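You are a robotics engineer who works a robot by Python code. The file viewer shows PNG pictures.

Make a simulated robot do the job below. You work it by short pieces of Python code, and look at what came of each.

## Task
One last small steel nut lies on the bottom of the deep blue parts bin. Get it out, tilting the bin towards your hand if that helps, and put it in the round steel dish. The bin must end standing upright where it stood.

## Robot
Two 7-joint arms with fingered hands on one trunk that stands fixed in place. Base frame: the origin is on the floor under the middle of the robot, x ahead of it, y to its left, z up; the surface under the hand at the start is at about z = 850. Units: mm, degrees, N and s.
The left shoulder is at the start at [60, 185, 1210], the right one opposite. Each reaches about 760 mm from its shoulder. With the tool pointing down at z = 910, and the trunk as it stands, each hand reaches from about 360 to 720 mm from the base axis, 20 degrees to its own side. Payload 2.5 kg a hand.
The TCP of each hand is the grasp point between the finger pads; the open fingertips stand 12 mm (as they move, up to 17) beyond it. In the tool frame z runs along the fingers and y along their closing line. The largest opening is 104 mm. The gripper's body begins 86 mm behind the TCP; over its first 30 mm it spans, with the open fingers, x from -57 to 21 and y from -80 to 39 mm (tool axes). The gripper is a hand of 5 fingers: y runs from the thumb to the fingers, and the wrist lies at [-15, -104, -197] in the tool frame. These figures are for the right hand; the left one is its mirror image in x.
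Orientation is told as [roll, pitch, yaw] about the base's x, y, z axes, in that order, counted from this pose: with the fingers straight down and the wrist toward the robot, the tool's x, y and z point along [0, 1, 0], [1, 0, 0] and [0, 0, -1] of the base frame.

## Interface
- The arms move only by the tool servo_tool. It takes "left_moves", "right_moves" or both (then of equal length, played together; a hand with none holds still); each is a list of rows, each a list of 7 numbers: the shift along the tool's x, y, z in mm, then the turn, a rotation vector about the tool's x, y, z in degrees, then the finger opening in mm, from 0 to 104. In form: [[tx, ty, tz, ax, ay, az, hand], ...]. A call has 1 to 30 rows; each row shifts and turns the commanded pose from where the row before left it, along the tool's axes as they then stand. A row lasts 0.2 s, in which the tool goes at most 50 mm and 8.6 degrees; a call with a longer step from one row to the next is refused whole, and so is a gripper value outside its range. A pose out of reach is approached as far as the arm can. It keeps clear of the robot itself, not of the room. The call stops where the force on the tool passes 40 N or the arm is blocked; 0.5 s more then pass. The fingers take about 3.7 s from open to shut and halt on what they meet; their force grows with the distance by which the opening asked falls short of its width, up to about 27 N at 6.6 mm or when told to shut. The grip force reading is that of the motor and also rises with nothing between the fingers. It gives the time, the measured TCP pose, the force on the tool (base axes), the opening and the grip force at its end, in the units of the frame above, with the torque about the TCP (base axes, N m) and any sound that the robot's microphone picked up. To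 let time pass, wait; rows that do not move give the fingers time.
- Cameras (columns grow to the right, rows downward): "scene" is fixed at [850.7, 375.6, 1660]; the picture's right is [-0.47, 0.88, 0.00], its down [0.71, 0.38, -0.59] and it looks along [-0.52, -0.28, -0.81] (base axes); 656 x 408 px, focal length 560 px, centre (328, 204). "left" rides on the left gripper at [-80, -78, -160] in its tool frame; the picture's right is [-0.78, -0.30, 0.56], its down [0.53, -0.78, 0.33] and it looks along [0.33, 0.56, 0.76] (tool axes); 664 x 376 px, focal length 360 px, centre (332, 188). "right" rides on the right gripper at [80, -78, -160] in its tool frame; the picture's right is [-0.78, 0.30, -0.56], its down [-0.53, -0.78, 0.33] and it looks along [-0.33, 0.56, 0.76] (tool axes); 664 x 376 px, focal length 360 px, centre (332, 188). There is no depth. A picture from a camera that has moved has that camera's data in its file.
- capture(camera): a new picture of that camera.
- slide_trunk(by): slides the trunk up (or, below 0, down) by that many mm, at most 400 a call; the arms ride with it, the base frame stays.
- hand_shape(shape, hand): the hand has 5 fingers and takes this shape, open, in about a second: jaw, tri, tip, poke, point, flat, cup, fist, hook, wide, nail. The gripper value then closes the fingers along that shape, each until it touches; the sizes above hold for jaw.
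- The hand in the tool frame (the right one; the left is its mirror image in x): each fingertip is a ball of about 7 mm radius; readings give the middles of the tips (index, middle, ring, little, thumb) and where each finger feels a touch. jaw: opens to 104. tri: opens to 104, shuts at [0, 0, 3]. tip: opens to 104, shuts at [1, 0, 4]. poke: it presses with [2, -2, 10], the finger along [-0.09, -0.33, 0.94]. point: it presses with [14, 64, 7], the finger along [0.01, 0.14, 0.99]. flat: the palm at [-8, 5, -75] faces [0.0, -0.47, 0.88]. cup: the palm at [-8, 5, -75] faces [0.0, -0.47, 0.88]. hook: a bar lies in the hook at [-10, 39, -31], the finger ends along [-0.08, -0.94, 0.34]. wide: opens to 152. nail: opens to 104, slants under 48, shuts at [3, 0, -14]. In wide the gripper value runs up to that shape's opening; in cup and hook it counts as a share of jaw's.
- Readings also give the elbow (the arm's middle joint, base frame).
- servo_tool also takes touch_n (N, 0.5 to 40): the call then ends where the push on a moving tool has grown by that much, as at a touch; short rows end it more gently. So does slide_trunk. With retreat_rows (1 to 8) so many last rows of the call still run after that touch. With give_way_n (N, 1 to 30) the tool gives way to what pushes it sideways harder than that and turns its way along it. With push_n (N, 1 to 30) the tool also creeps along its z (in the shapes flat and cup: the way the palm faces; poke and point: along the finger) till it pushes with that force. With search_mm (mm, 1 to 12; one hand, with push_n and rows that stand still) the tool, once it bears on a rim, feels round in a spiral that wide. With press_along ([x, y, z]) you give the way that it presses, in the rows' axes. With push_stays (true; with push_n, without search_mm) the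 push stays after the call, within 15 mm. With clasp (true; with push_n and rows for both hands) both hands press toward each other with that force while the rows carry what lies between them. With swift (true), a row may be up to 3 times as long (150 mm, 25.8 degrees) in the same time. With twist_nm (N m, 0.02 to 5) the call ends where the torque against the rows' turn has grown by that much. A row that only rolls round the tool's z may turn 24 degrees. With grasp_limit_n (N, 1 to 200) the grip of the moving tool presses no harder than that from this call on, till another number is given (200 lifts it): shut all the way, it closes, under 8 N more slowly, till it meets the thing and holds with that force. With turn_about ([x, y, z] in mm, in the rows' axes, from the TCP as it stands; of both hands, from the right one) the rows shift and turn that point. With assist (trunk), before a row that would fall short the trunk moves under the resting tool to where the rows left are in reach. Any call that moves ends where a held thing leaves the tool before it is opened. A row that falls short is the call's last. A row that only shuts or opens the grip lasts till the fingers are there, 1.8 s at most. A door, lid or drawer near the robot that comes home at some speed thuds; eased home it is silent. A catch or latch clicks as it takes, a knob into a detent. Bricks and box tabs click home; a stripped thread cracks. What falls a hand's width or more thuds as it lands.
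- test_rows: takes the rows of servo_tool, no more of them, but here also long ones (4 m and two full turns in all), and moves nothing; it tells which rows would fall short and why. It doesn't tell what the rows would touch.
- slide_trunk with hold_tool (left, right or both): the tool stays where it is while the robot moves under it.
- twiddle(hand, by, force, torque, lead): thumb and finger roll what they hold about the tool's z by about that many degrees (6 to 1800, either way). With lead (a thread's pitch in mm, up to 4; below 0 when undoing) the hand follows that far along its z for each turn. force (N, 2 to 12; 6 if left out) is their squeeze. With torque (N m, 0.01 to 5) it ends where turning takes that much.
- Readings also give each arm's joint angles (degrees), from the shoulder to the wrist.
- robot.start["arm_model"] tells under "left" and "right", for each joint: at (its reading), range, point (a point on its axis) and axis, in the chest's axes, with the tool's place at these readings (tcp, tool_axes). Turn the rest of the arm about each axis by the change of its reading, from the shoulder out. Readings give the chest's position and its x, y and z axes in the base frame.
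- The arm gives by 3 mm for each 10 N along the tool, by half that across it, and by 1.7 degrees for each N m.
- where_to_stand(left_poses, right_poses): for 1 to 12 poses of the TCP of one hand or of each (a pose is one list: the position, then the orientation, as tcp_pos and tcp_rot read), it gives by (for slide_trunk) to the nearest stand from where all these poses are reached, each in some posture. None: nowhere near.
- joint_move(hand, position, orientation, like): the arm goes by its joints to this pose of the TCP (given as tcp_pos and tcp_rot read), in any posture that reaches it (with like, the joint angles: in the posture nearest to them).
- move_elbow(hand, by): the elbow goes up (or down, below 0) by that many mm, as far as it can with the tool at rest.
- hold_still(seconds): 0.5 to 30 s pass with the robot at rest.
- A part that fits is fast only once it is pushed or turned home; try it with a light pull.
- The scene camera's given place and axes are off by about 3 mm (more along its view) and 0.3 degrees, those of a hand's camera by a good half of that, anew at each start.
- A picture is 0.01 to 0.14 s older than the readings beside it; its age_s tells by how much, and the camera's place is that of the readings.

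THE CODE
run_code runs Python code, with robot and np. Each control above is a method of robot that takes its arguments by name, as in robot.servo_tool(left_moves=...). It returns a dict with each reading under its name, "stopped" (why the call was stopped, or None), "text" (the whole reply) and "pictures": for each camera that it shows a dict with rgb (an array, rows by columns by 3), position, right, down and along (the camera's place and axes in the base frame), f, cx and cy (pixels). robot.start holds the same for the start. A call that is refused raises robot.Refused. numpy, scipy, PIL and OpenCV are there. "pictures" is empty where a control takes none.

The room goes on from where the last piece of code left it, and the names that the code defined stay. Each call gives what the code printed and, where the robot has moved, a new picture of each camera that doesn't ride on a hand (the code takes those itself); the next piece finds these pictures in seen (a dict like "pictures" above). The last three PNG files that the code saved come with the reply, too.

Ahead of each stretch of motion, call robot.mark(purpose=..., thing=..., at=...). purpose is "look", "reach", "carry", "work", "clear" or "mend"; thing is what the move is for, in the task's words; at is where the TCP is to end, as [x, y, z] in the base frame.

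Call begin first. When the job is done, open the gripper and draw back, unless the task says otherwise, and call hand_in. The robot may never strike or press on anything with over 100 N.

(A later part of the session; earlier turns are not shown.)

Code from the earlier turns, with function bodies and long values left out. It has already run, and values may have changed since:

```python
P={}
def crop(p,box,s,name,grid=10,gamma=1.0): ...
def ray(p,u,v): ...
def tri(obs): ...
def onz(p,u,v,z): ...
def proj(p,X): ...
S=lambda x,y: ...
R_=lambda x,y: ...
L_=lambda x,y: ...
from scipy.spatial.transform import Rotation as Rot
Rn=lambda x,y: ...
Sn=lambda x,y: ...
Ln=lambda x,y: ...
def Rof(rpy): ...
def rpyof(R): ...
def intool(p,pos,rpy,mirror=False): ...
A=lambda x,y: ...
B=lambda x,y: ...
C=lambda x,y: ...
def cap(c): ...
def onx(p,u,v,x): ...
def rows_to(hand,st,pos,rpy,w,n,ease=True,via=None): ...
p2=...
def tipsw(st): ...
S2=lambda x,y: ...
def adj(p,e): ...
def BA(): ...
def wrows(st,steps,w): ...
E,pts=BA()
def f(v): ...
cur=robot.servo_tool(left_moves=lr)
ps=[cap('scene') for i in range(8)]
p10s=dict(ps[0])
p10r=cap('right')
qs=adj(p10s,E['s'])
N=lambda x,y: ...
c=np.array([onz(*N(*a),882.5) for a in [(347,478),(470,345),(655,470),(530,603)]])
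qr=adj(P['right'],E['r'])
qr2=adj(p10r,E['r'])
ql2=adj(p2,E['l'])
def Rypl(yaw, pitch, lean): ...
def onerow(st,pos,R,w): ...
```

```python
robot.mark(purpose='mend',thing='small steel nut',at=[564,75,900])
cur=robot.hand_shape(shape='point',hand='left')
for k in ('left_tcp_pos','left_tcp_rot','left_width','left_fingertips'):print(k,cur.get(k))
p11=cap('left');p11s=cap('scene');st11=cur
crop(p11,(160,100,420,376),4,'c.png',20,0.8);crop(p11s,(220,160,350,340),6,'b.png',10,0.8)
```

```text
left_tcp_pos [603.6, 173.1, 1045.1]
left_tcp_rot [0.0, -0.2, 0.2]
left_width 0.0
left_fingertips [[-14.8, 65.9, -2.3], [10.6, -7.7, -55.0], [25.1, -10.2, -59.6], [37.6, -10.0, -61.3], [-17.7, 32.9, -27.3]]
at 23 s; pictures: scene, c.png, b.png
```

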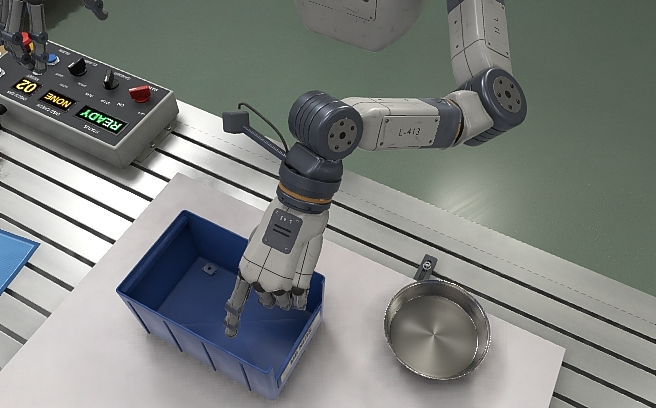

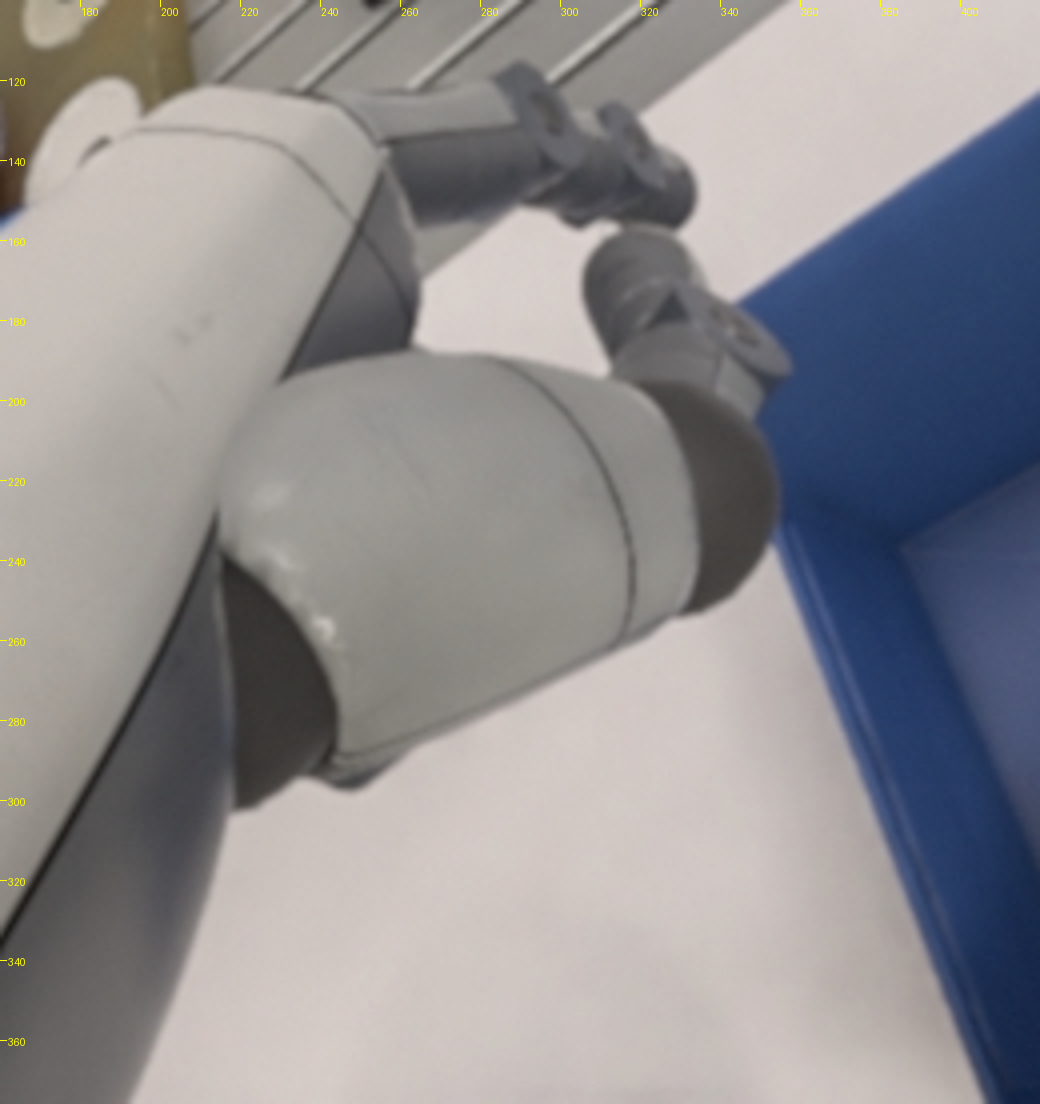

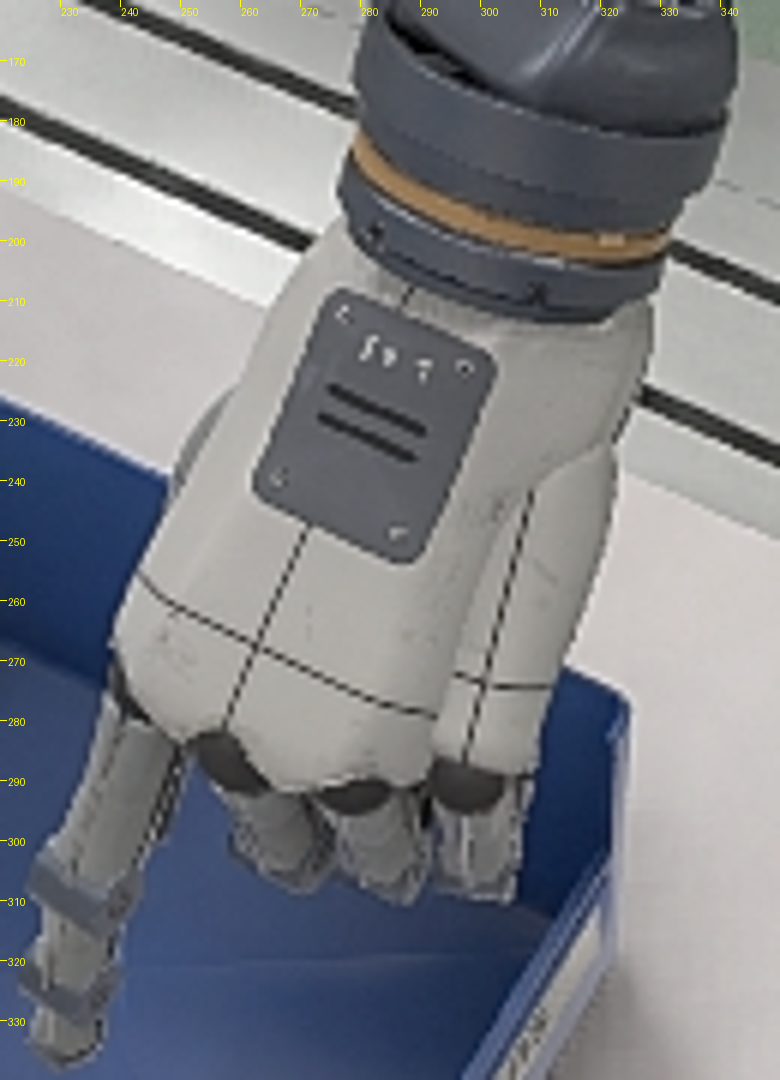

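```python
c11=intool(adj(p11,E['l']),st11['left_tcp_pos'],st11['left_tcp_rot'])
for x in(-25,-27,-29):print('IP hub',onx(c11,344,183,x))
for x in(-12,-15,-18):print('MCP',onx(c11,326,225,x))
print('PIP',onx(c11,296,128,-23),'DIP',onx(c11,318,137,-23))
body=[((-12,29,-87),12),((9,30,-87),11),((31,24,-86),11),((47,15,-86),11),((-8,-28,-96),16),((-6,0,-98),16),((42,-20,-100),16),((35,-45,-115),18),((-2,-45,-115),17),
 ((11,30,-40),9),((29,24,-40),9),((42,17,-48),9),((10,3,-35),8),((26,0,-40),8),((37,-5,-48),8),((-80,-78,-165),28),((-50,-75,-160),10),((15,-104,-197),45)]
ax=np.array([0,-0.6,-0.8]);e1=np.array([1.,0,0]);e2=np.array([0,-0.8,0.6])
for s_ in (0,10,20,30,40):
    for a in np.arange(0,360,20):
        body.append((tuple(np.array([15,-55,-131])+ax*s_+30*(np.cos(np.radians(a))*e1+np.sin(np.radians(a))*e2)),3))
pointm=body+[((-14.8,65.9,-2.3),7.5),((-14,61,-22),9),((-13,54,-47),10),((-17.7,33,-27),8.5),((-17,10,-35),10),((-15,-15,-52),12),((-12,-22,-74),16)]
def clear(model,pos,R):
    C_=np.array([m[0] for m in model])@R.T+pos;r=np.array([m[1] for m in model])
    boxes={'near':([534,-26,872],[540,206,996]),'far':([678,-26,872],[684,206,996]),'end':([534,-27,872],[684,-21,996]),'ledge':([534,-27,975],[684,-15,987]),'front':([534,201,872],[684,207,945])}
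    out={}
    for k,(lo,hi) in boxes.items():
        d=np.linalg.norm(np.maximum(0,np.maximum(np.array(lo)-C_,C_-np.array(hi))),axis=1)-r;out[k]=round(float(d.min()),1)
    return out
tipc=np.array([-14.8,65.9,-2.3])
def pose_tip(xy,ypl,z=890):
    R=Rypl(*ypl);return np.array([xy[0],xy[1],z])-R@tipc,R
for ypl in [(-90,0,0),(-90,10,0),(-88,10,0),(-88,10,-1),(-85,10,-2),(-85,15,-2),(-80,15,-4),(-80,20,-4),(-75,20,-6)]:
    pos,R=pose_tip((555,12),ypl);w=pos+R@[15,-104,-197]
    print(ypl,clear(pointm,pos,R),w.round(),np.hypot(w[0]-60,w[1]-185).round())
for xy in [(612,80),(605,90)]:
  for ypl in [(-90,10,15),(-100,15,20),(-105,20,20),(-110,25,22),(-110,30,20)]:
    pos,R=pose_tip(xy,ypl);w=pos+R@[15,-104,-197]
    print(xy,ypl,clear(pointm,pos,R),w.round(),np.hypot(w[0]-60,w[1]-185).round(),robot.test_rows(left_moves=[onerow(cur,pos,R,0)])['text'].split('\n')[0])
```

```text
IP hub [-25.   26.1 -13.4]
IP hub [-27.   22.5 -18.5]
IP hub [-29.   18.8 -23.6]
MCP [-12.    4.6 -23. ]
MCP [-15.    1.1 -28.8]
MCP [-18.   -2.4 -34.6]
PIP [-23.   51.1 -41.4] DIP [-23.   58.5 -19. ]
(-90, 0, 0) {'near': 1.8, 'far': 50.2, 'end': 25.5, 'ledge': 46.0, 'front': 68.5} [ 585.  182. 1085.] 525.0
(-90, 10, 0) {'near': 1.8, 'far': 50.2, 'end': 25.4, 'ledge': 36.6, 'front': 100.2} [ 585.  146. 1111.] 526.0
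(-88, 10, 0) {'near': -0.8, 'far': 51.5, 'end': 25.4, 'ledge': 36.7, 'front': 99.5} [ 580.  146. 1111.] 522.0
(-88, 10, -1) {'near': 0.7, 'far': 49.9, 'end': 25.4, 'ledge': 36.8, 'front': 98.9} [ 584.  147. 1111.] 525.0
(-85, 10, -2) {'near': -1.7, 'far': 50.4, 'end': 25.5, 'ledge': 37.1, 'front': 97.3} [ 581.  148. 1110.] 522.0
(-85, 15, -2) {'near': -0.8, 'far': 49.6, 'end': 23.2, 'ledge': 29.2, 'front': 111.8} [ 583.  129. 1121.] 526.0
(-80, 15, -4) {'near': -3.8, 'far': 49.6, 'end': 23.8, 'ledge': 30.1, 'front': 109.8} [ 580.  132. 1119.] 523.0
(-80, 20, -4) {'near': -2.3, 'far': 48.0, 'end': 19.8, 'ledge': 22.2, 'front': 119.4} [ 585.  112. 1128.] 530.0
(-75, 20, -6) {'near': -5.0, 'far': 47.9, 'end': 20.7, 'ledge': 23.7, 'front': 116.8} [ 584.  116. 1127.] 528.0
(612, 80) (-90, 10, 15) {'near': 34.5, 'far': 16.0, 'end': 93.4, 'ledge': 96.7, 'front': 38.3} [ 584.  214. 1111.] 524.0 every row is in reach
(612, 80) (-100, 15, 20) {'near': 34.0, 'far': 17.4, 'end': 92.7, 'ledge': 95.6, 'front': 41.5} [ 581.  201. 1118.] 521.0 every row is in reach
(612, 80) (-105, 20, 20) {'near': 33.6, 'far': 17.3, 'end': 90.7, 'ledge': 90.9, 'front': 47.2} [ 583.  184. 1127.] 523.0 every row is in reach
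(612, 80) (-110, 25, 22) {'near': 29.1, 'far': 20.8, 'end': 88.6, 'ledge': 84.2, 'front': 52.3} [ 575.  170. 1131.] 515.0 every row is in reach
(612, 80) (-110, 30, 20) {'near': 29.4, 'far': 20.8, 'end': 81.0, 'ledge': 75.2, 'front': 60.6} [ 574.  147. 1138.] 515.0 every row is in reach
(605, 90) (-90, 10, 15) {'near': 27.5, 'far': 23.0, 'end': 103.4, 'ledge': 106.1, 'front': 28.4} [ 577.  224. 1111.] 518.0 every row is in reach
(605, 90) (-100, 15, 20) {'near': 27.0, 'far': 24.4, 'end': 102.7, 'ledge': 104.9, 'front': 31.7} [ 574.  211. 1118.] 515.0 every row is in reach
(605, 90) (-105, 20, 20) {'near': 26.6, 'far': 24.3, 'end': 100.7, 'ledge': 100.9, 'front': 37.6} [ 576.  194. 1127.] 517.0 every row is in reach
(605, 90) (-110, 25, 22) {'near': 22.1, 'far': 27.8, 'end': 98.6, 'ledge': 94.1, 'front': 42.8} [ 568.  180. 1131.] 508.0 every row is in reach
(605, 90) (-110, 30, 20) {'near': 22.4, 'far': 27.8, 'end': 91.0, 'ledge': 85.2, 'front': 51.2} [ 567.  157. 1138.] 508.0 every row is in reach
at 23 s; pictures: scene
```

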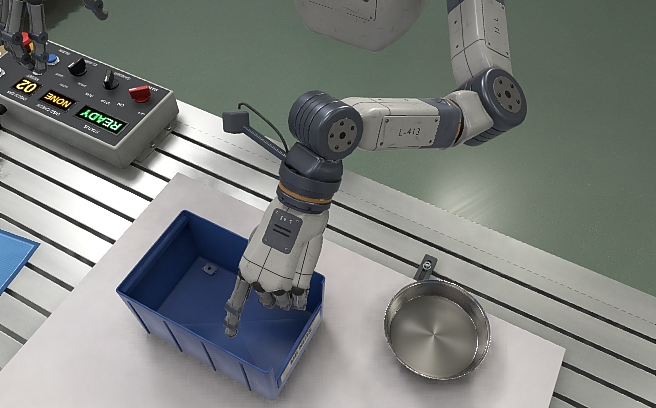

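```python
pointm=body+[((-14.8,65.9,-2.3),7.5),((-14,61,-22),9),((-13,54,-47),10),((-17.7,33,-27),8.5),((-20,15,-25),10),((-18,-5,-38),11),((-12,-18,-68),16)]
ypl=(-92,10,1)
pos,R=pose_tip((556,14.5),ypl);print(clear(pointm,pos,R),pos+R@[15,-104,-197])
posT=pos.copy()
pos,R=pose_tip((556,14.5),ypl,1016)
lr=rows_to('left',cur,pos,rpyof(R),0,19,via=[[580,110,1052]])
print(max(np.linalg.norm(x[3:6]) for x in lr))
t=robot.test_rows(left_moves=lr)['text'];print(t)
if t.startswith('every row'):
    robot.mark(purpose='mend',thing='small steel nut',at=list(map(float,posT)))
    cur=robot.servo_tool(left_moves=lr);print(cur['text']);print(pos,rpyof(R),tipsw(cur)[0])
    p12=cap('left');crop(p12,(0,0,664,376),2,'c.png',50,0.8)
```

```text
{'near': 1.9, 'far': 49.1, 'end': 27.9, 'ledge': 38.4, 'front': 99.5} [ 586.57782272  147.02311592 1111.73127994]
7.64282896282209
every row is in reach
left fingertips at the last pose, as now bent (base frame): [[557.0, 13.0, 1014.0], [583.0, 75.0, 1080.0], [598.0, 76.0, 1086.0], [611.0, 76.0, 1087.0], [555.0, 41.0, 1045.0]]
time: 27.6
left_tcp_pos: [572.8, 78.5, 1025.2]
left_tcp_rot: [1.3, 10.1, -91.8]
left_wrist_force: [0.3, -0.4, -0.1]
left_wrist_torque: [0.01, 0.02, 0.01]
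left_width: 0.0
left_finger_force: 0.1
left_shape: point
left_fingertips: [[-14.3, 63.3, -0.1], [10.1, -7.5, -57.1], [25.3, -10.0, -62.1], [36.4, -10.2, -65.7], [-17.5, 30.2, -27.0]]
left_joint angles: [87.1, 2.7, -49.4, 18.6, 76.6, -92.9, -78.0]
left_elbow: [330.4, 184.9, 1209.0]
right_tcp_pos: [477.1, -201.4, 1190.0]
right_tcp_rot: [0.0, 0.0, 0.1]
right_wrist_force: [0.1, -0.1, 0.5]
right_wrist_torque: [-0.01, 0.02, 0.01]
right_width: 103.6
right_finger_force: 0.0
right_shape: jaw
right_fingertips: [[5.9, 57.6, 2.2], [-11.0, 58.4, 3.7], [-27.6, 58.9, 0.1], [-43.5, 56.7, -19.5], [-0.5, -59.0, 1.7]]
right_joint angles: [100.9, 52.6, -65.5, 102.7, -104.5, 96.4, -134.1]
right_elbow: [235.6, -387.4, 1251.5]
left joints allow a turn about the tool's z of: [0.0, -170.0]
trunk travel left (down, up): [-604.0, 336.0]
chest position: [0.0, 0.0, 1209.0]
chest axes: [[1.0, 0.0, 0.0], [0.0, 1.0, 0.0002], [0.0, -0.0002, 1.0]]
[ 572.90751974   79.24760029 1025.43525478] [  1.01542341   9.9984613  -91.82368253] [ 556.55221512   16.70017135 1013.87830996]
at 28 s; pictures: scene, c.png
```

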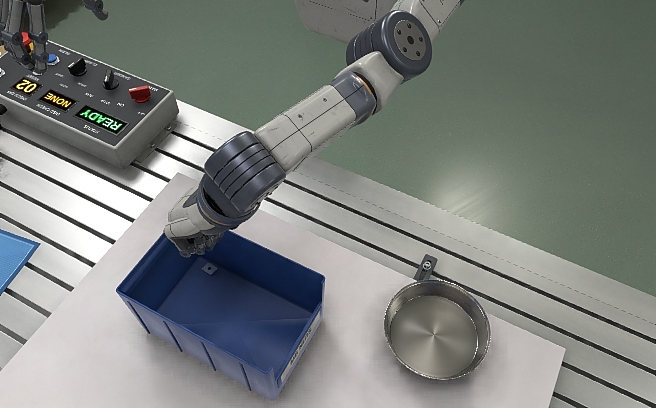

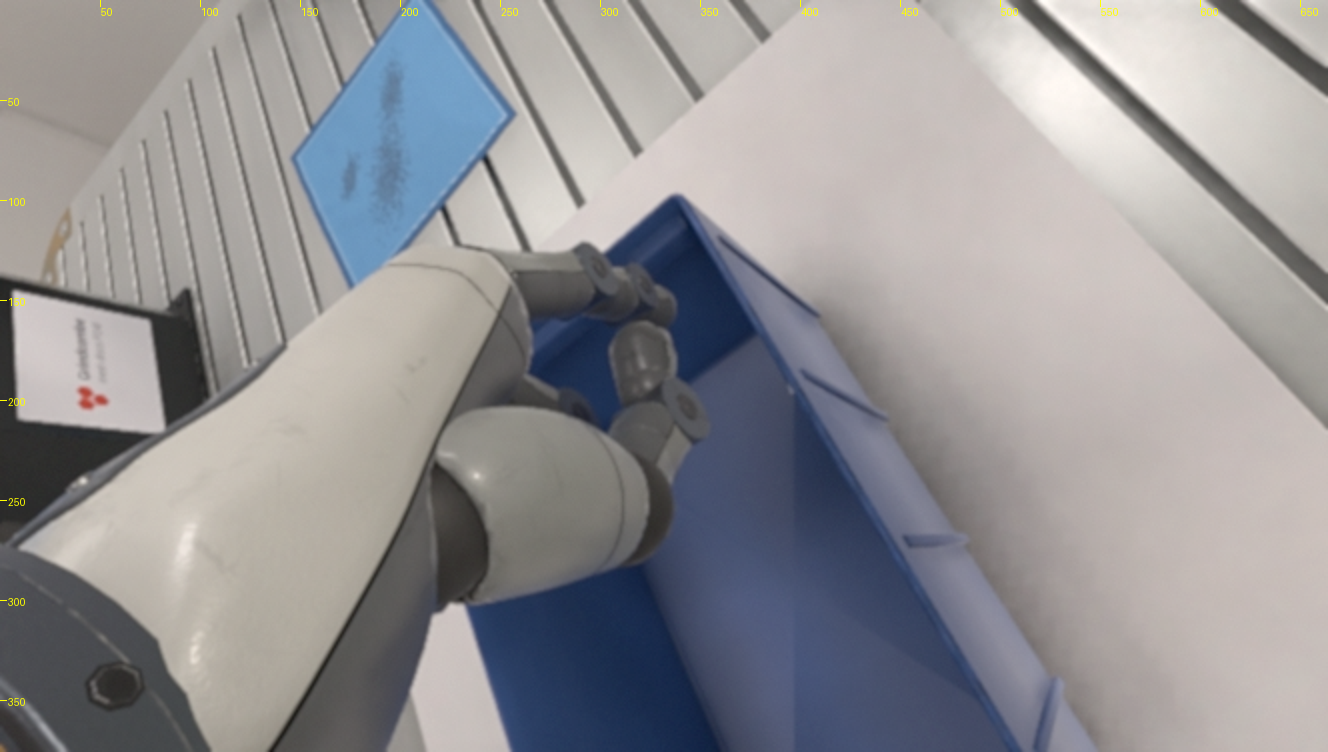

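```python
def show(r):
    for k in ('time','stopped','left_tcp_pos','left_tcp_rot','left_wrist_force','left_mean force','left_width','left_finger_force','left_fingertips','left_touch','left_joint angles','chest position','heard'):
        if k in r:print(k,r[k])
    print('idx',tipsw(r)[0].round(1),'thumb',tipsw(r)[4].round(1))
cur=robot.slide_trunk(by=-108,touch_n=3);show(cur)
p13=cap('left');crop(p13,(0,0,664,376),2,'c.png',50,0.8)
p13s=cap('scene');crop(p13s,(100,195,340,408),5,'b.png',20,0.7)
```

```text
time 34.8
stopped None
left_tcp_pos [574.6, 78.4, 916.2]
left_tcp_rot [1.3, 10.2, -91.7]
left_wrist_force [0.1, 0.3, -0.4]
left_width 0.0
left_finger_force 0.1
left_fingertips [[-14.3, 63.3, -0.1], [10.1, -7.5, -57.1], [25.3, -10.0, -62.1], [36.4, -10.2, -65.7], [-17.5, 30.2, -27.0]]
left_joint angles [87.0, 2.7, -50.2, 18.4, 77.3, -92.5, -78.0]
chest position [0.8, -1.0, 1103.5]
idx [558.5  16.6 904.8] thumb [555.5  44.5 937. ]
at 35 s; pictures: scene, c.png, b.png
```

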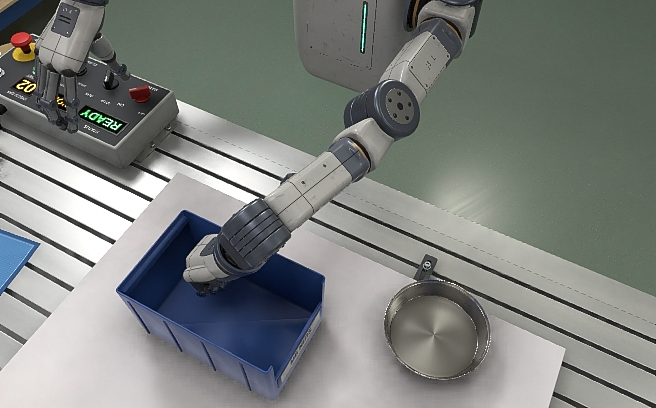

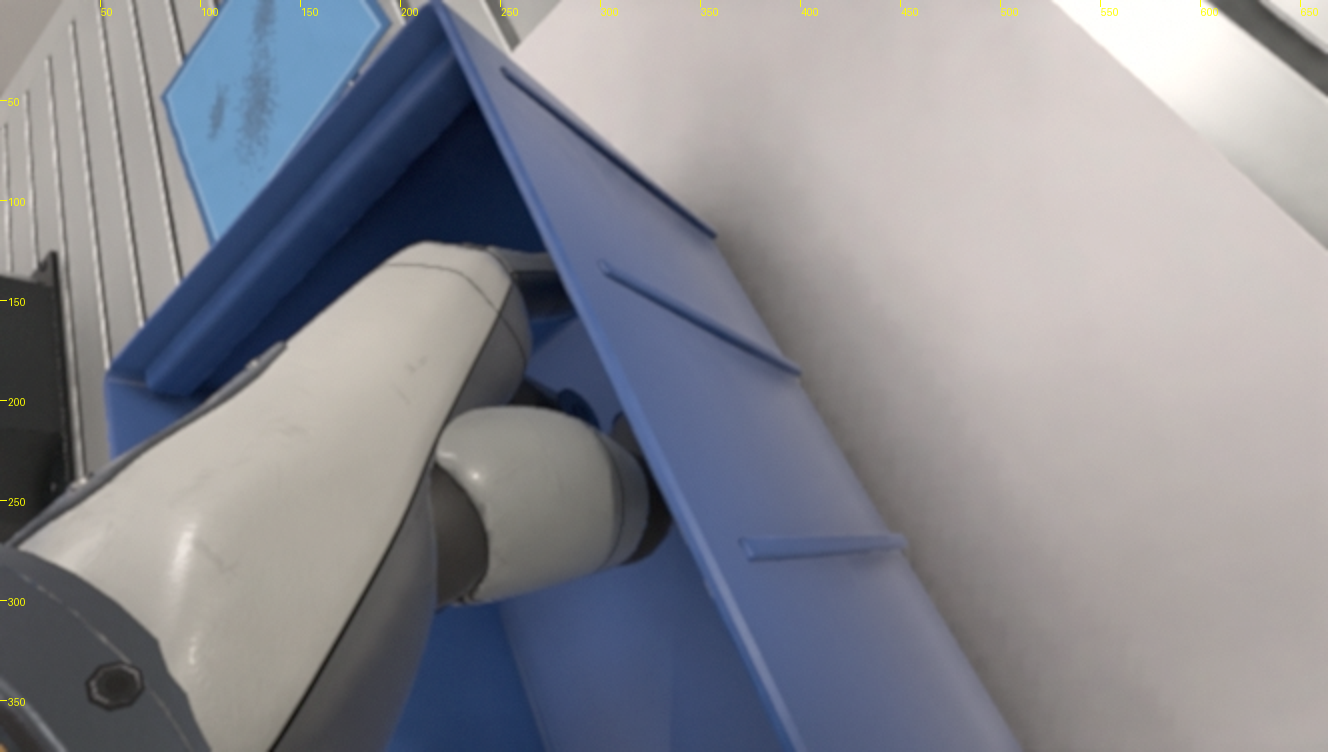

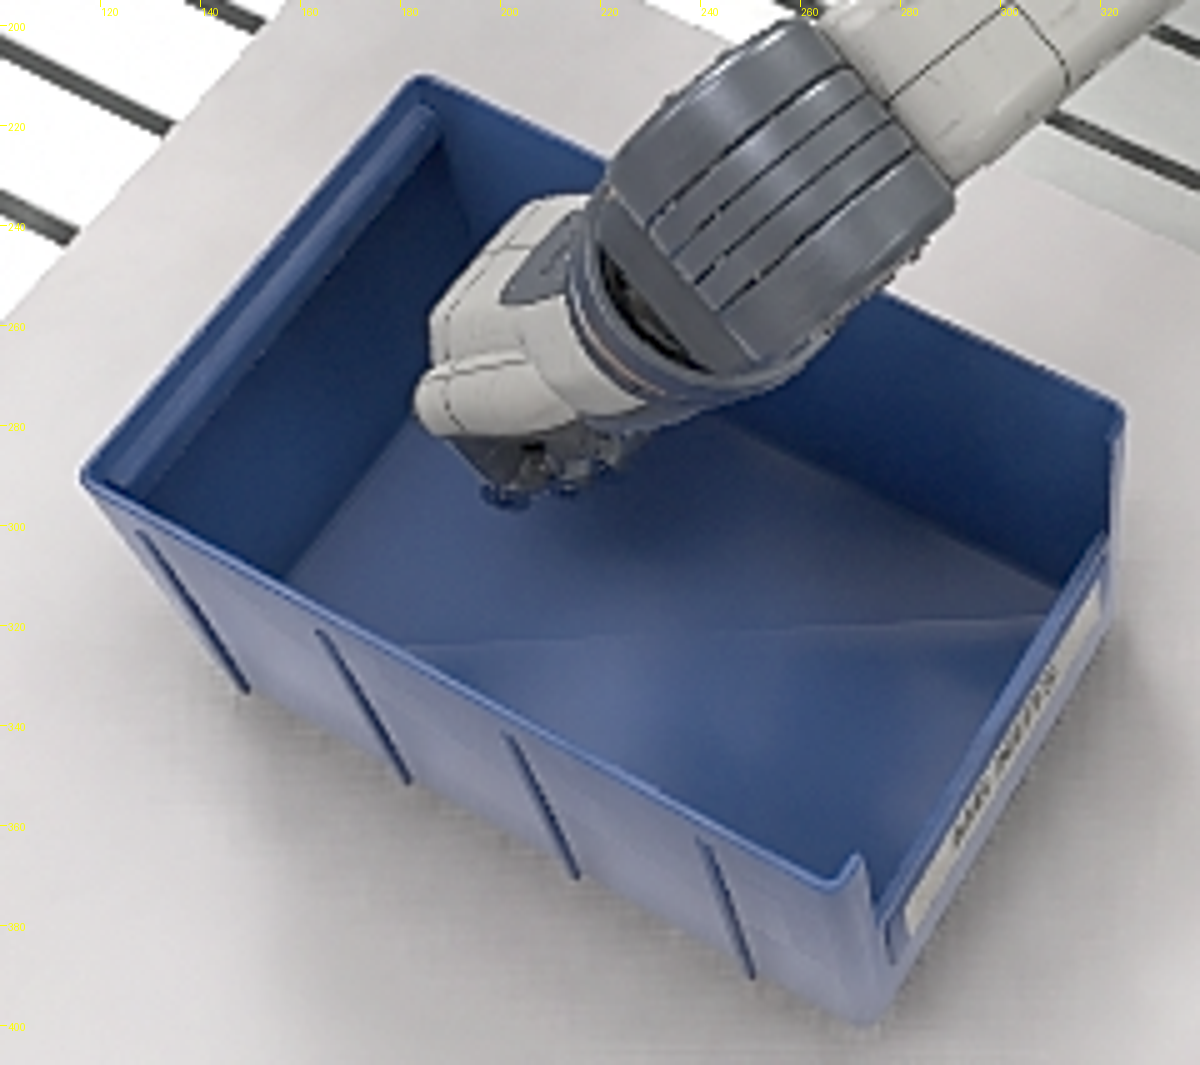

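```python
steps=[[-1.4,-2.5,-4]]*2+[[0,0,-1.2]]*10
cur=robot.servo_tool(left_moves=wrows(cur,steps,0),touch_n=2.5);show(cur)
R=Rof(cur['left_tcp_rot'])
if cur.get('left_touch'):print([None if t is None else (cur['left_tcp_pos']+R@t).round(1) for t in cur['left_touch']])
```

```text
time 37.4
stopped stopped in row 10 (left hand): the force on the tool changed by as much as was asked; the commanded pose now lies on the row's line, as far along as the tool got
left_tcp_pos [572.1, 74.2, 902.6]
left_tcp_rot [1.2, 10.1, -91.7]
left_wrist_force [-0.9, 0.1, 0.0]
left_width 0.0
left_finger_force 0.1
left_fingertips [[-14.3, 63.3, -0.1], [10.1, -7.5, -57.1], [25.3, -10.0, -62.1], [36.4, -10.2, -65.7], [-17.5, 30.2, -27.0]]
left_touch [[-14.3, 64.0, 5.7], None, None, None, None]
left_joint angles [83.7, 4.2, -50.0, 23.8, 76.9, -91.5, -75.6]
chest position [0.8, -1.0, 1103.4]
idx [556.   12.4 891.3] thumb [553.   40.3 923.5]
[array([556.1,  12.7, 885.5]), None, None, None, None]
at 37 s; pictures: scene
```

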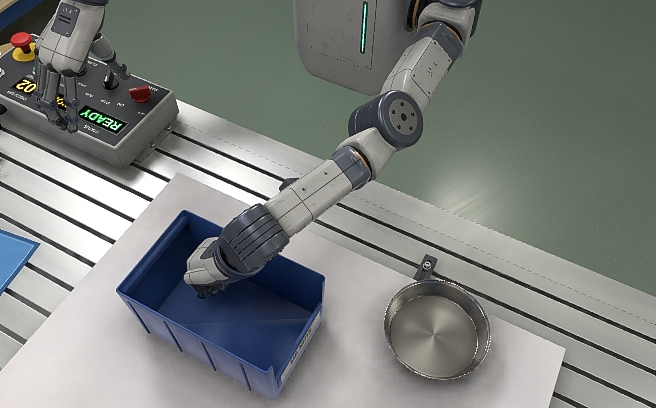

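```python
tipc=np.array(cur['left_fingertips'][0]);t0=tipsw(cur)[0]
def rows_from(poses,w):
    out=[]
    for (pa,Ra),(pb,Rb) in zip(poses[:-1],poses[1:]):
        out.append([*map(float,Ra.T@(pb-pa)),*map(float,np.degrees(Rot.from_matrix(Ra.T@Rb).as_rotvec())),float(w)])
    return out
n=22;poses=[]
a0=np.array([-92,10.1,1.2]);a1=np.array([-104,14,23.])
for i in range(n+1):
    t=i/n;s=0.5*t+0.5*(0.5-0.5*np.cos(np.pi*t));sx=s**1.25
    xy=(t0[0]+(618-t0[0])*sx,t0[1]+(78-t0[1])*s)
    poses.append(pose_tip(xy,a0+(a1-a0)*sx,t0[2]))
    if i%3==0 or i==n:
        pos,R=poses[-1];w=pos+R@[15,-104,-197];print(i,clear(pointm,pos,R),np.linalg.norm(w-[60,185,1103]).round())
drag=rows_from(poses,0)
print(robot.test_rows(left_moves=drag)['text'])
```

```text
0 {'near': 1.1, 'far': 50.6, 'end': 22.8, 'ledge': 33.2, 'front': 105.4} 527.0
3 {'near': 4.0, 'far': 49.0, 'end': 28.7, 'ledge': 38.7, 'front': 102.1} 527.0
6 {'near': 9.7, 'far': 45.8, 'end': 37.3, 'ledge': 45.7, 'front': 94.2} 527.0
9 {'near': 14.2, 'far': 41.5, 'end': 47.8, 'ledge': 54.2, 'front': 84.5} 526.0
12 {'near': 19.7, 'far': 35.1, 'end': 59.3, 'ledge': 64.2, 'front': 73.8} 526.0
15 {'near': 25.5, 'far': 27.4, 'end': 70.5, 'ledge': 74.5, 'front': 63.1} 525.0
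18 {'near': 30.8, 'far': 20.7, 'end': 80.1, 'ledge': 83.9, 'front': 53.6} 525.0
21 {'near': 28.0, 'far': 15.7, 'end': 87.1, 'ledge': 91.0, 'front': 46.4} 525.0
22 {'near': 26.4, 'far': 14.5, 'end': 88.8, 'ledge': 92.8, 'front': 44.7} 525.0
every row is in reach
left fingertips at the last pose, as now bent (base frame): [[618.0, 77.0, 890.0], [625.0, 132.0, 966.0], [637.0, 130.0, 977.0], [646.0, 127.0, 985.0], [607.0, 106.0, 920.0]]
at 37 s; pictures: scene
```

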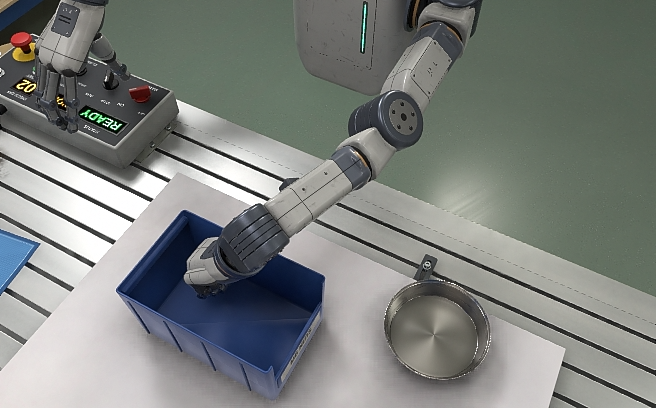

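```python
robot.mark(purpose='mend',thing='small steel nut',at=list(map(float,poses[-1][0])))
cur=robot.servo_tool(left_moves=[[0,0,0,0,0,0,0]]*2+drag[:12],push_n=2.5);show(cur)
p14=cap('left');crop(p14,(180,40,480,340),3,'c.png',20,0.7)
p14s=cap('scene');crop(p14s,(100,195,340,408),5,'b.png',20,0.7)
p14r=cap('right');crop(p14r,(0,0,664,376),2,'a.png',50,0.8)
```

```text
time 40.7
stopped None
left_tcp_pos [604.8, 106.7, 905.1]
left_tcp_rot [11.7, 11.4, -95.4]
left_wrist_force [-0.3, 0.5, -0.5]
left_width 95.9
left_finger_force 0.1
left_fingertips [[-12.8, 61.5, 1.0], [10.1, -7.5, -57.1], [25.3, -10.0, -62.1], [36.4, -10.2, -65.7], [-17.5, 30.2, -27.0]]
left_joint angles [83.4, 8.2, -49.3, 25.5, 75.4, -87.0, -87.4]
chest position [0.8, -0.9, 1103.4]
idx [586.9  48.5 889.4] thumb [579.1  74.9 921.6]
at 41 s; pictures: scene, c.png, b.png, a.png
```

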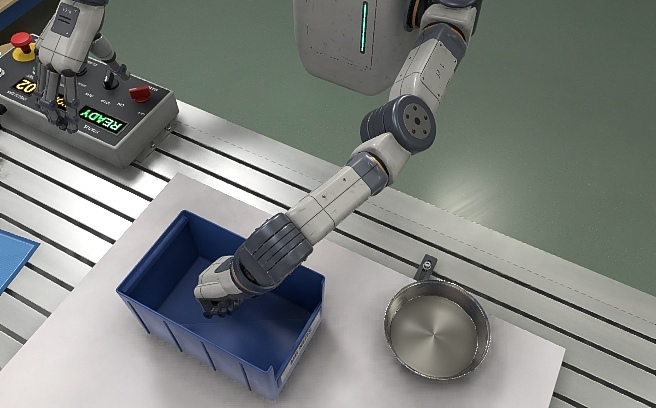

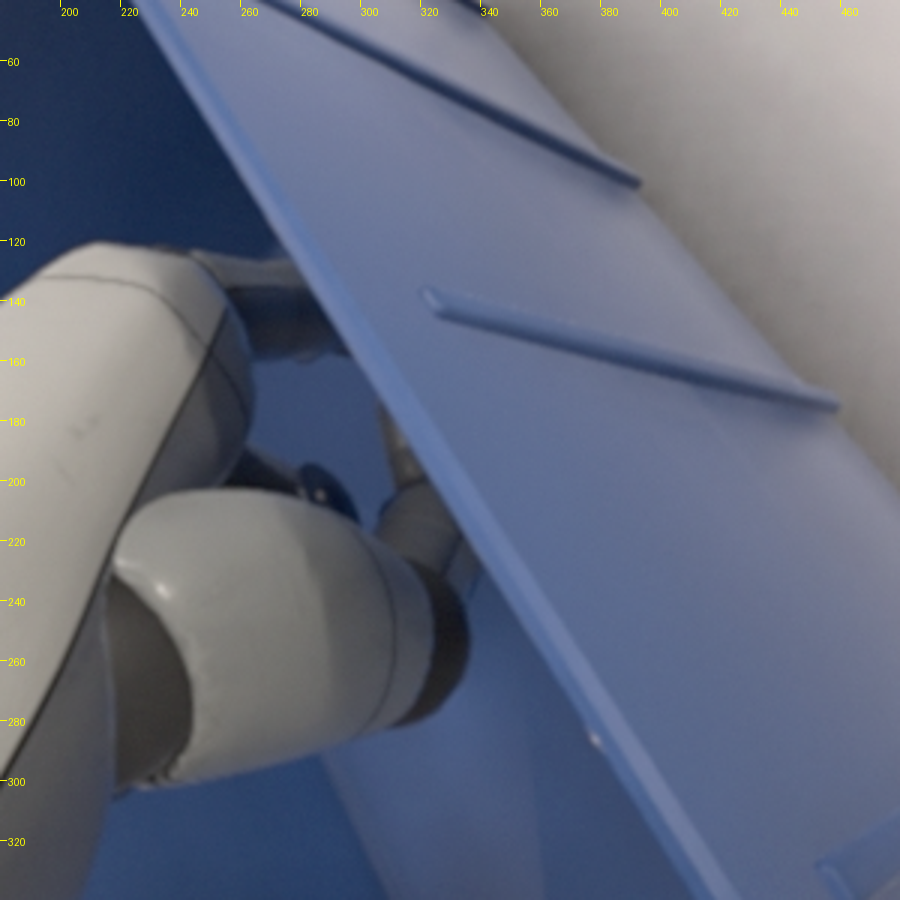

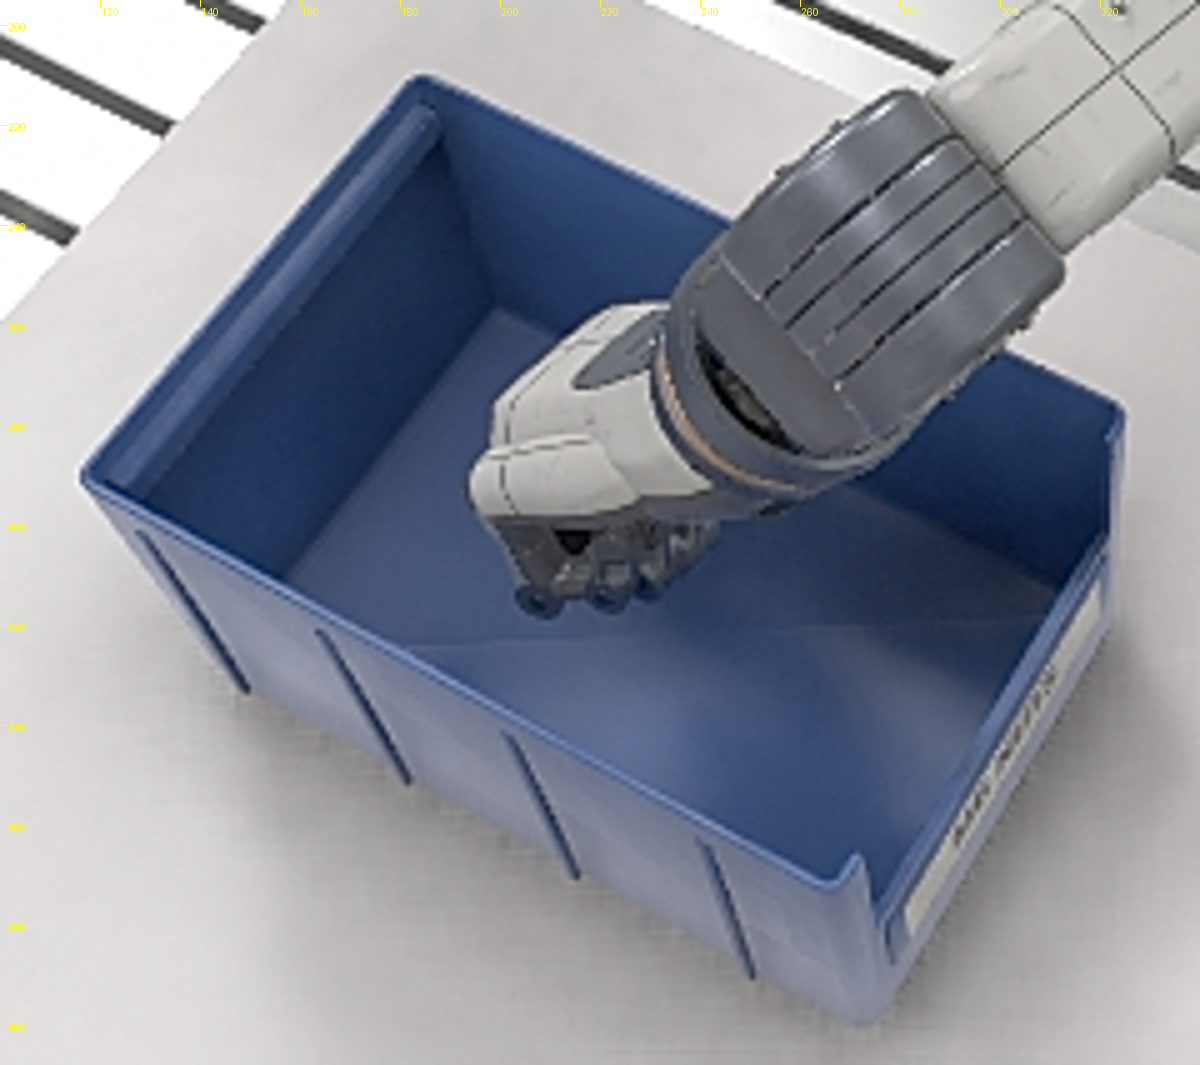

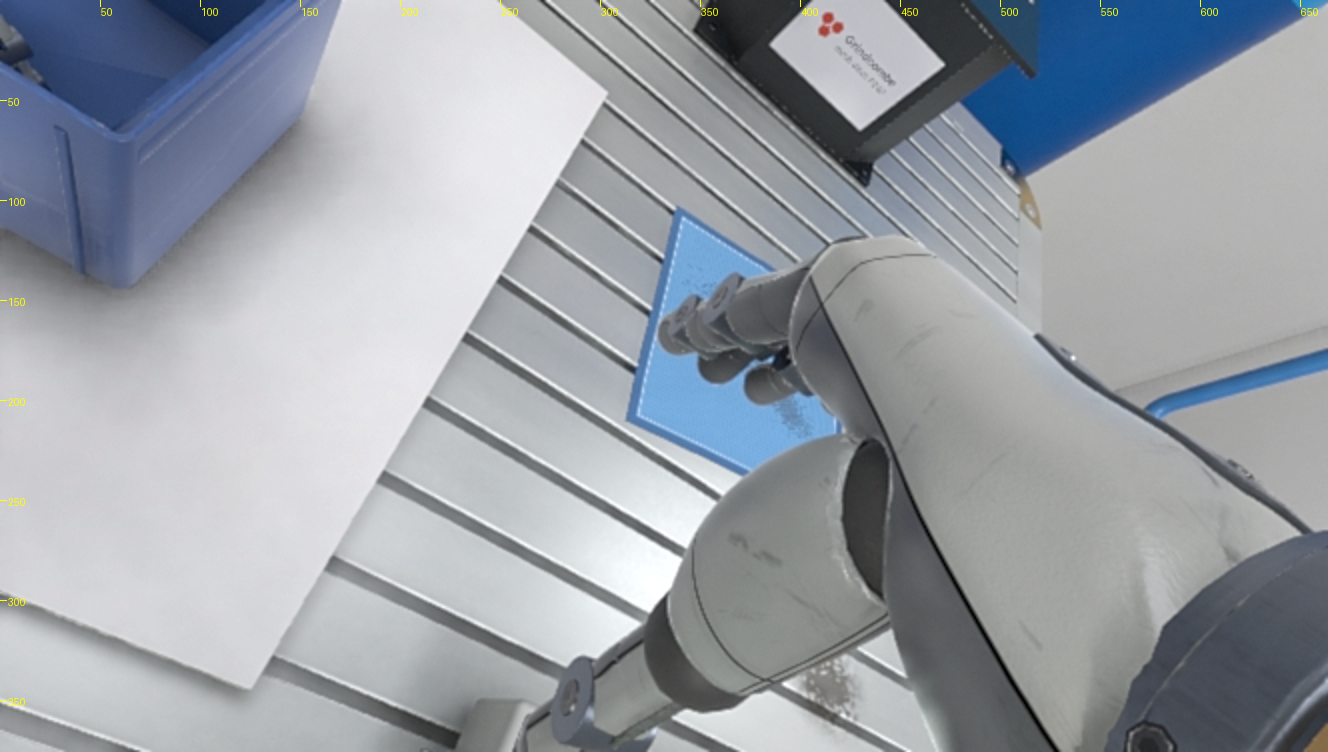

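```python
print(cur['text'][-400:])
cur=robot.servo_tool(left_moves=[[0,0,0,0,0,0,0]]*5,push_n=2.5);show(cur)
R=Rof(cur['left_tcp_rot'])
if cur.get('left_touch'):print([None if t is None else (cur['left_tcp_pos']+R@t).round(1) for t in cur['left_touch']])
def capm(c,n=6):
    ps=[cap(c) for i in range(n)];q=dict(ps[0]);q['rgb']=np.mean([p['rgb'] for p in ps],0).astype(np.uint8);return q
p15s=capm('scene');crop(p15s,(180,240,270,330),10,'b.png',10,0.6)
p15r=capm('right');crop(p15r,(0,0,70,70),12,'a.png',10,0.6)
```

```text
.4, 3.7], [-27.6, 58.9, 0.1], [-43.5, 56.7, -19.5], [-0.5, -59.0, 1.7]]
right_joint angles: [100.7, 52.8, -65.5, 102.9, -104.5, 96.2, -134.0]
right_elbow: [234.7, -388.4, 1141.5]
left joints allow a turn about the tool's z of: [0.0, -180.0]
trunk travel left (down, up): [-498.0, 442.0]
chest position: [0.8, -0.9, 1103.4]
chest axes: [[1.0, 0.0, 0.0001], [0.0, 1.0, -0.0001], [-0.0001, 0.0001, 1.0]]
time 42.2
stopped None
left_tcp_pos [605.7, 109.0, 899.8]
left_tcp_rot [11.8, 11.5, -95.2]
left_wrist_force [0.3, -0.1, -1.5]
left_mean force [0.22, 0.17, 0.07]
left_width 0.0
left_finger_force 0.0
left_fingertips [[-13.9, 62.3, 0.3], [10.1, -7.5, -57.1], [25.3, -10.0, -62.1], [36.4, -10.2, -65.7], [-17.5, 30.2, -27.0]]
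left_joint angles [83.2, 7.9, -49.3, 24.7, 75.3, -86.4, -88.1]
chest position [0.8, -1.0, 1103.4]
idx [586.7  50.1 884.3] thumb [580.   77.  916.2]
at 42 s; pictures: scene, b.png, a.png
```

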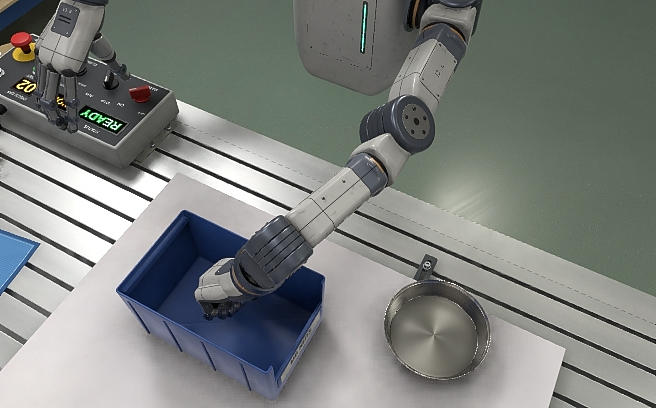

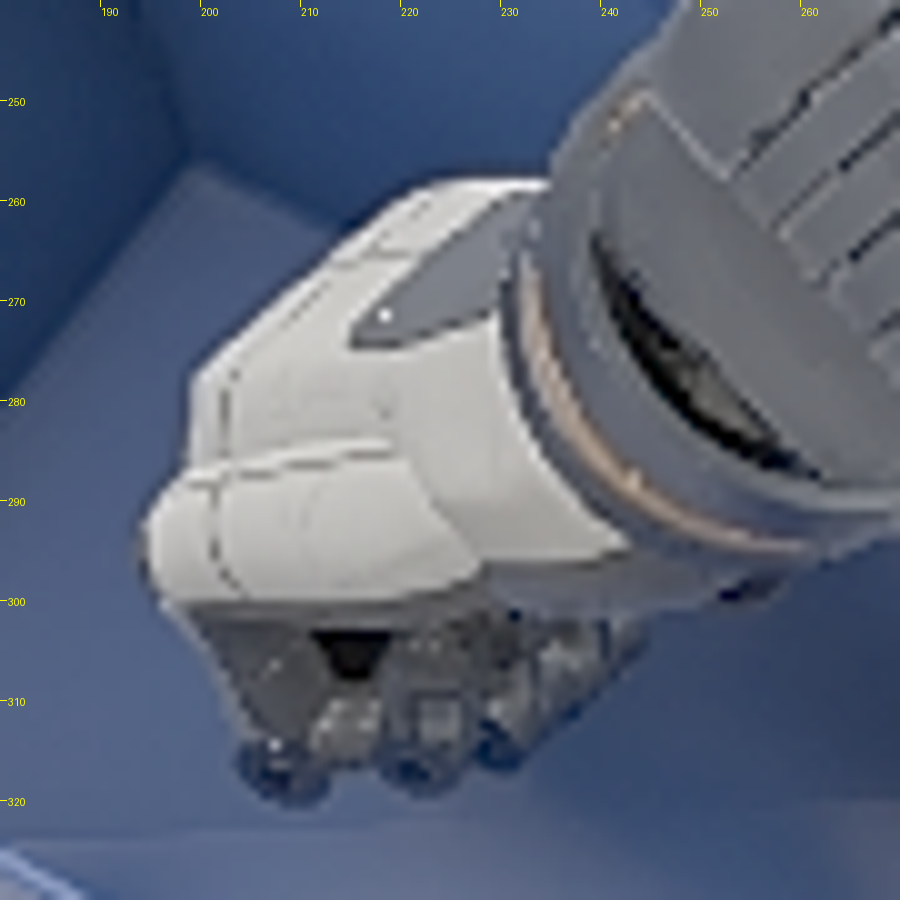

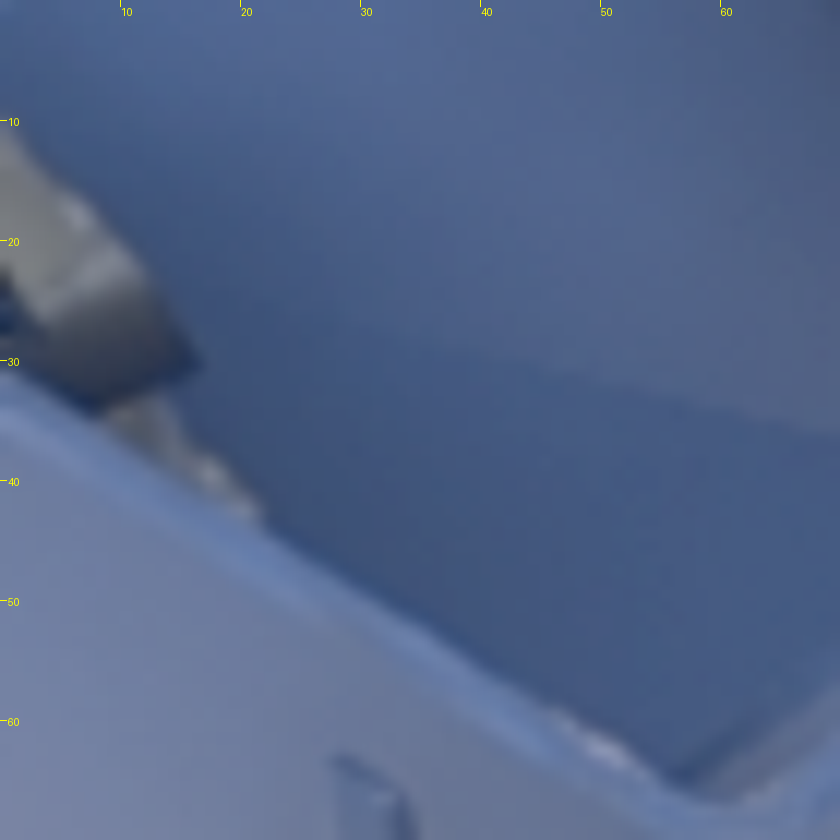

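```python
tg=np.array(cur['left_tcp_pos'])+[0,48,16]
robot.mark(purpose='look',thing='small steel nut',at=list(map(float,tg)))
lr=rows_to('left',cur,tg,rpyof(Rypl(-95,14,12)),0,7,via=[np.array(cur['left_tcp_pos'])+[0,4,18]])
print(clear(pointm,tg,Rypl(-95,14,12)))
t=robot.test_rows(left_moves=lr)['text'];print(t)
if t.startswith('every row'):
    cur=robot.servo_tool(left_moves=lr);show(cur)
    p16s=capm('scene');crop(p16s,(180,240,270,330),10,'b.png',10,0.6)
```

```text
{'near': 21.7, 'far': 33.6, 'end': 106.0, 'ledge': 104.2, 'front': 35.3}
every row is in reach
left fingertips at the last pose, as now bent (base frame): [[590.0, 97.0, 898.0], [604.0, 149.0, 973.0], [617.0, 149.0, 982.0], [628.0, 147.0, 988.0], [582.0, 122.0, 930.0]]
time 43.9
stopped None
left_tcp_pos [606.2, 157.5, 916.4]
left_tcp_rot [12.3, 13.6, -92.2]
left_wrist_force [-1.0, -0.1, 0.3]
left_width 0.0
left_finger_force 0.0
left_fingertips [[-13.9, 62.3, 0.3], [10.1, -7.5, -57.1], [25.3, -10.0, -62.1], [36.4, -10.2, -65.7], [-17.5, 30.2, -27.0]]
left_joint angles [83.5, 14.2, -48.7, 29.8, 73.9, -89.3, -86.4]
chest position [0.8, -0.9, 1103.4]
idx [590.4  98.3 898.6] thumb [582.  123.7 931.3]
at 44 s; pictures: scene, b.png
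```

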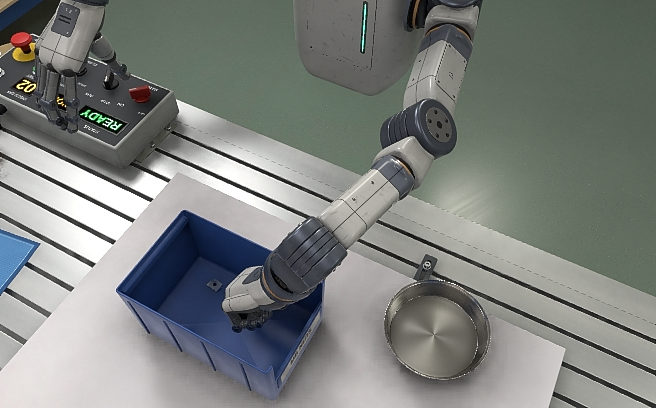

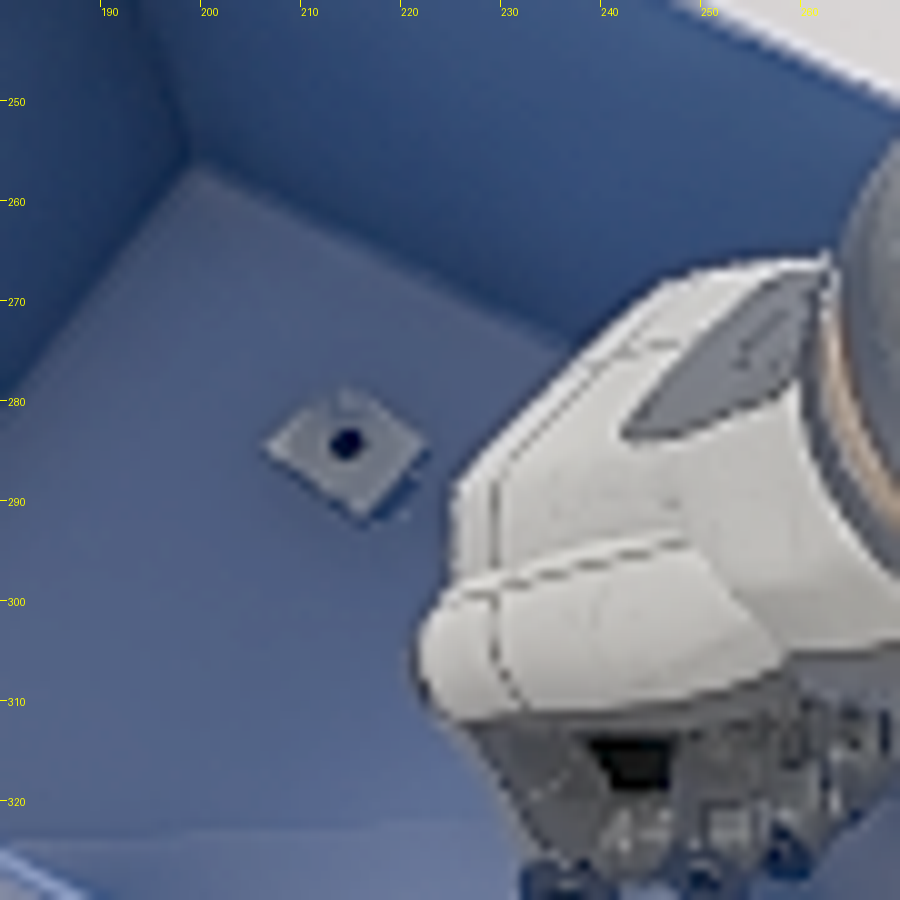

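```python
qs=adj(p16s,E['s'])
N=lambda x,y:(qs,180+x/10,240+y/10)
def nutpose(N,h,cs,z=883):
    print('hole',onz(*N(*h),z))
    c=np.array([onz(*N(*a),z) for a in cs]);print(c,c.mean(0))
    for i in range(4):
        d=c[(i+1)%4]-c[i];print('  ',np.linalg.norm(d).round(1),np.degrees(np.arctan2(d[1],d[0])).round(1))
nutpose(N,(346,443),[(262,447),(335,380),(430,443),(360,518)])
crop(p16s,(200,272,230,298),30,'a.png',5,0.7)
```

```text
hole [574.2  33.3 883. ]
[[580.9  22.3 883. ]
 [566.   25.5 883. ]
 [568.   44.7 883. ]
 [583.7  42.6 883. ]] [574.65   33.775 883.   ]
   15.2 167.9
   19.3 84.1
   15.8 -7.6
   20.5 -97.9
at 44 s; pictures: a.png
```

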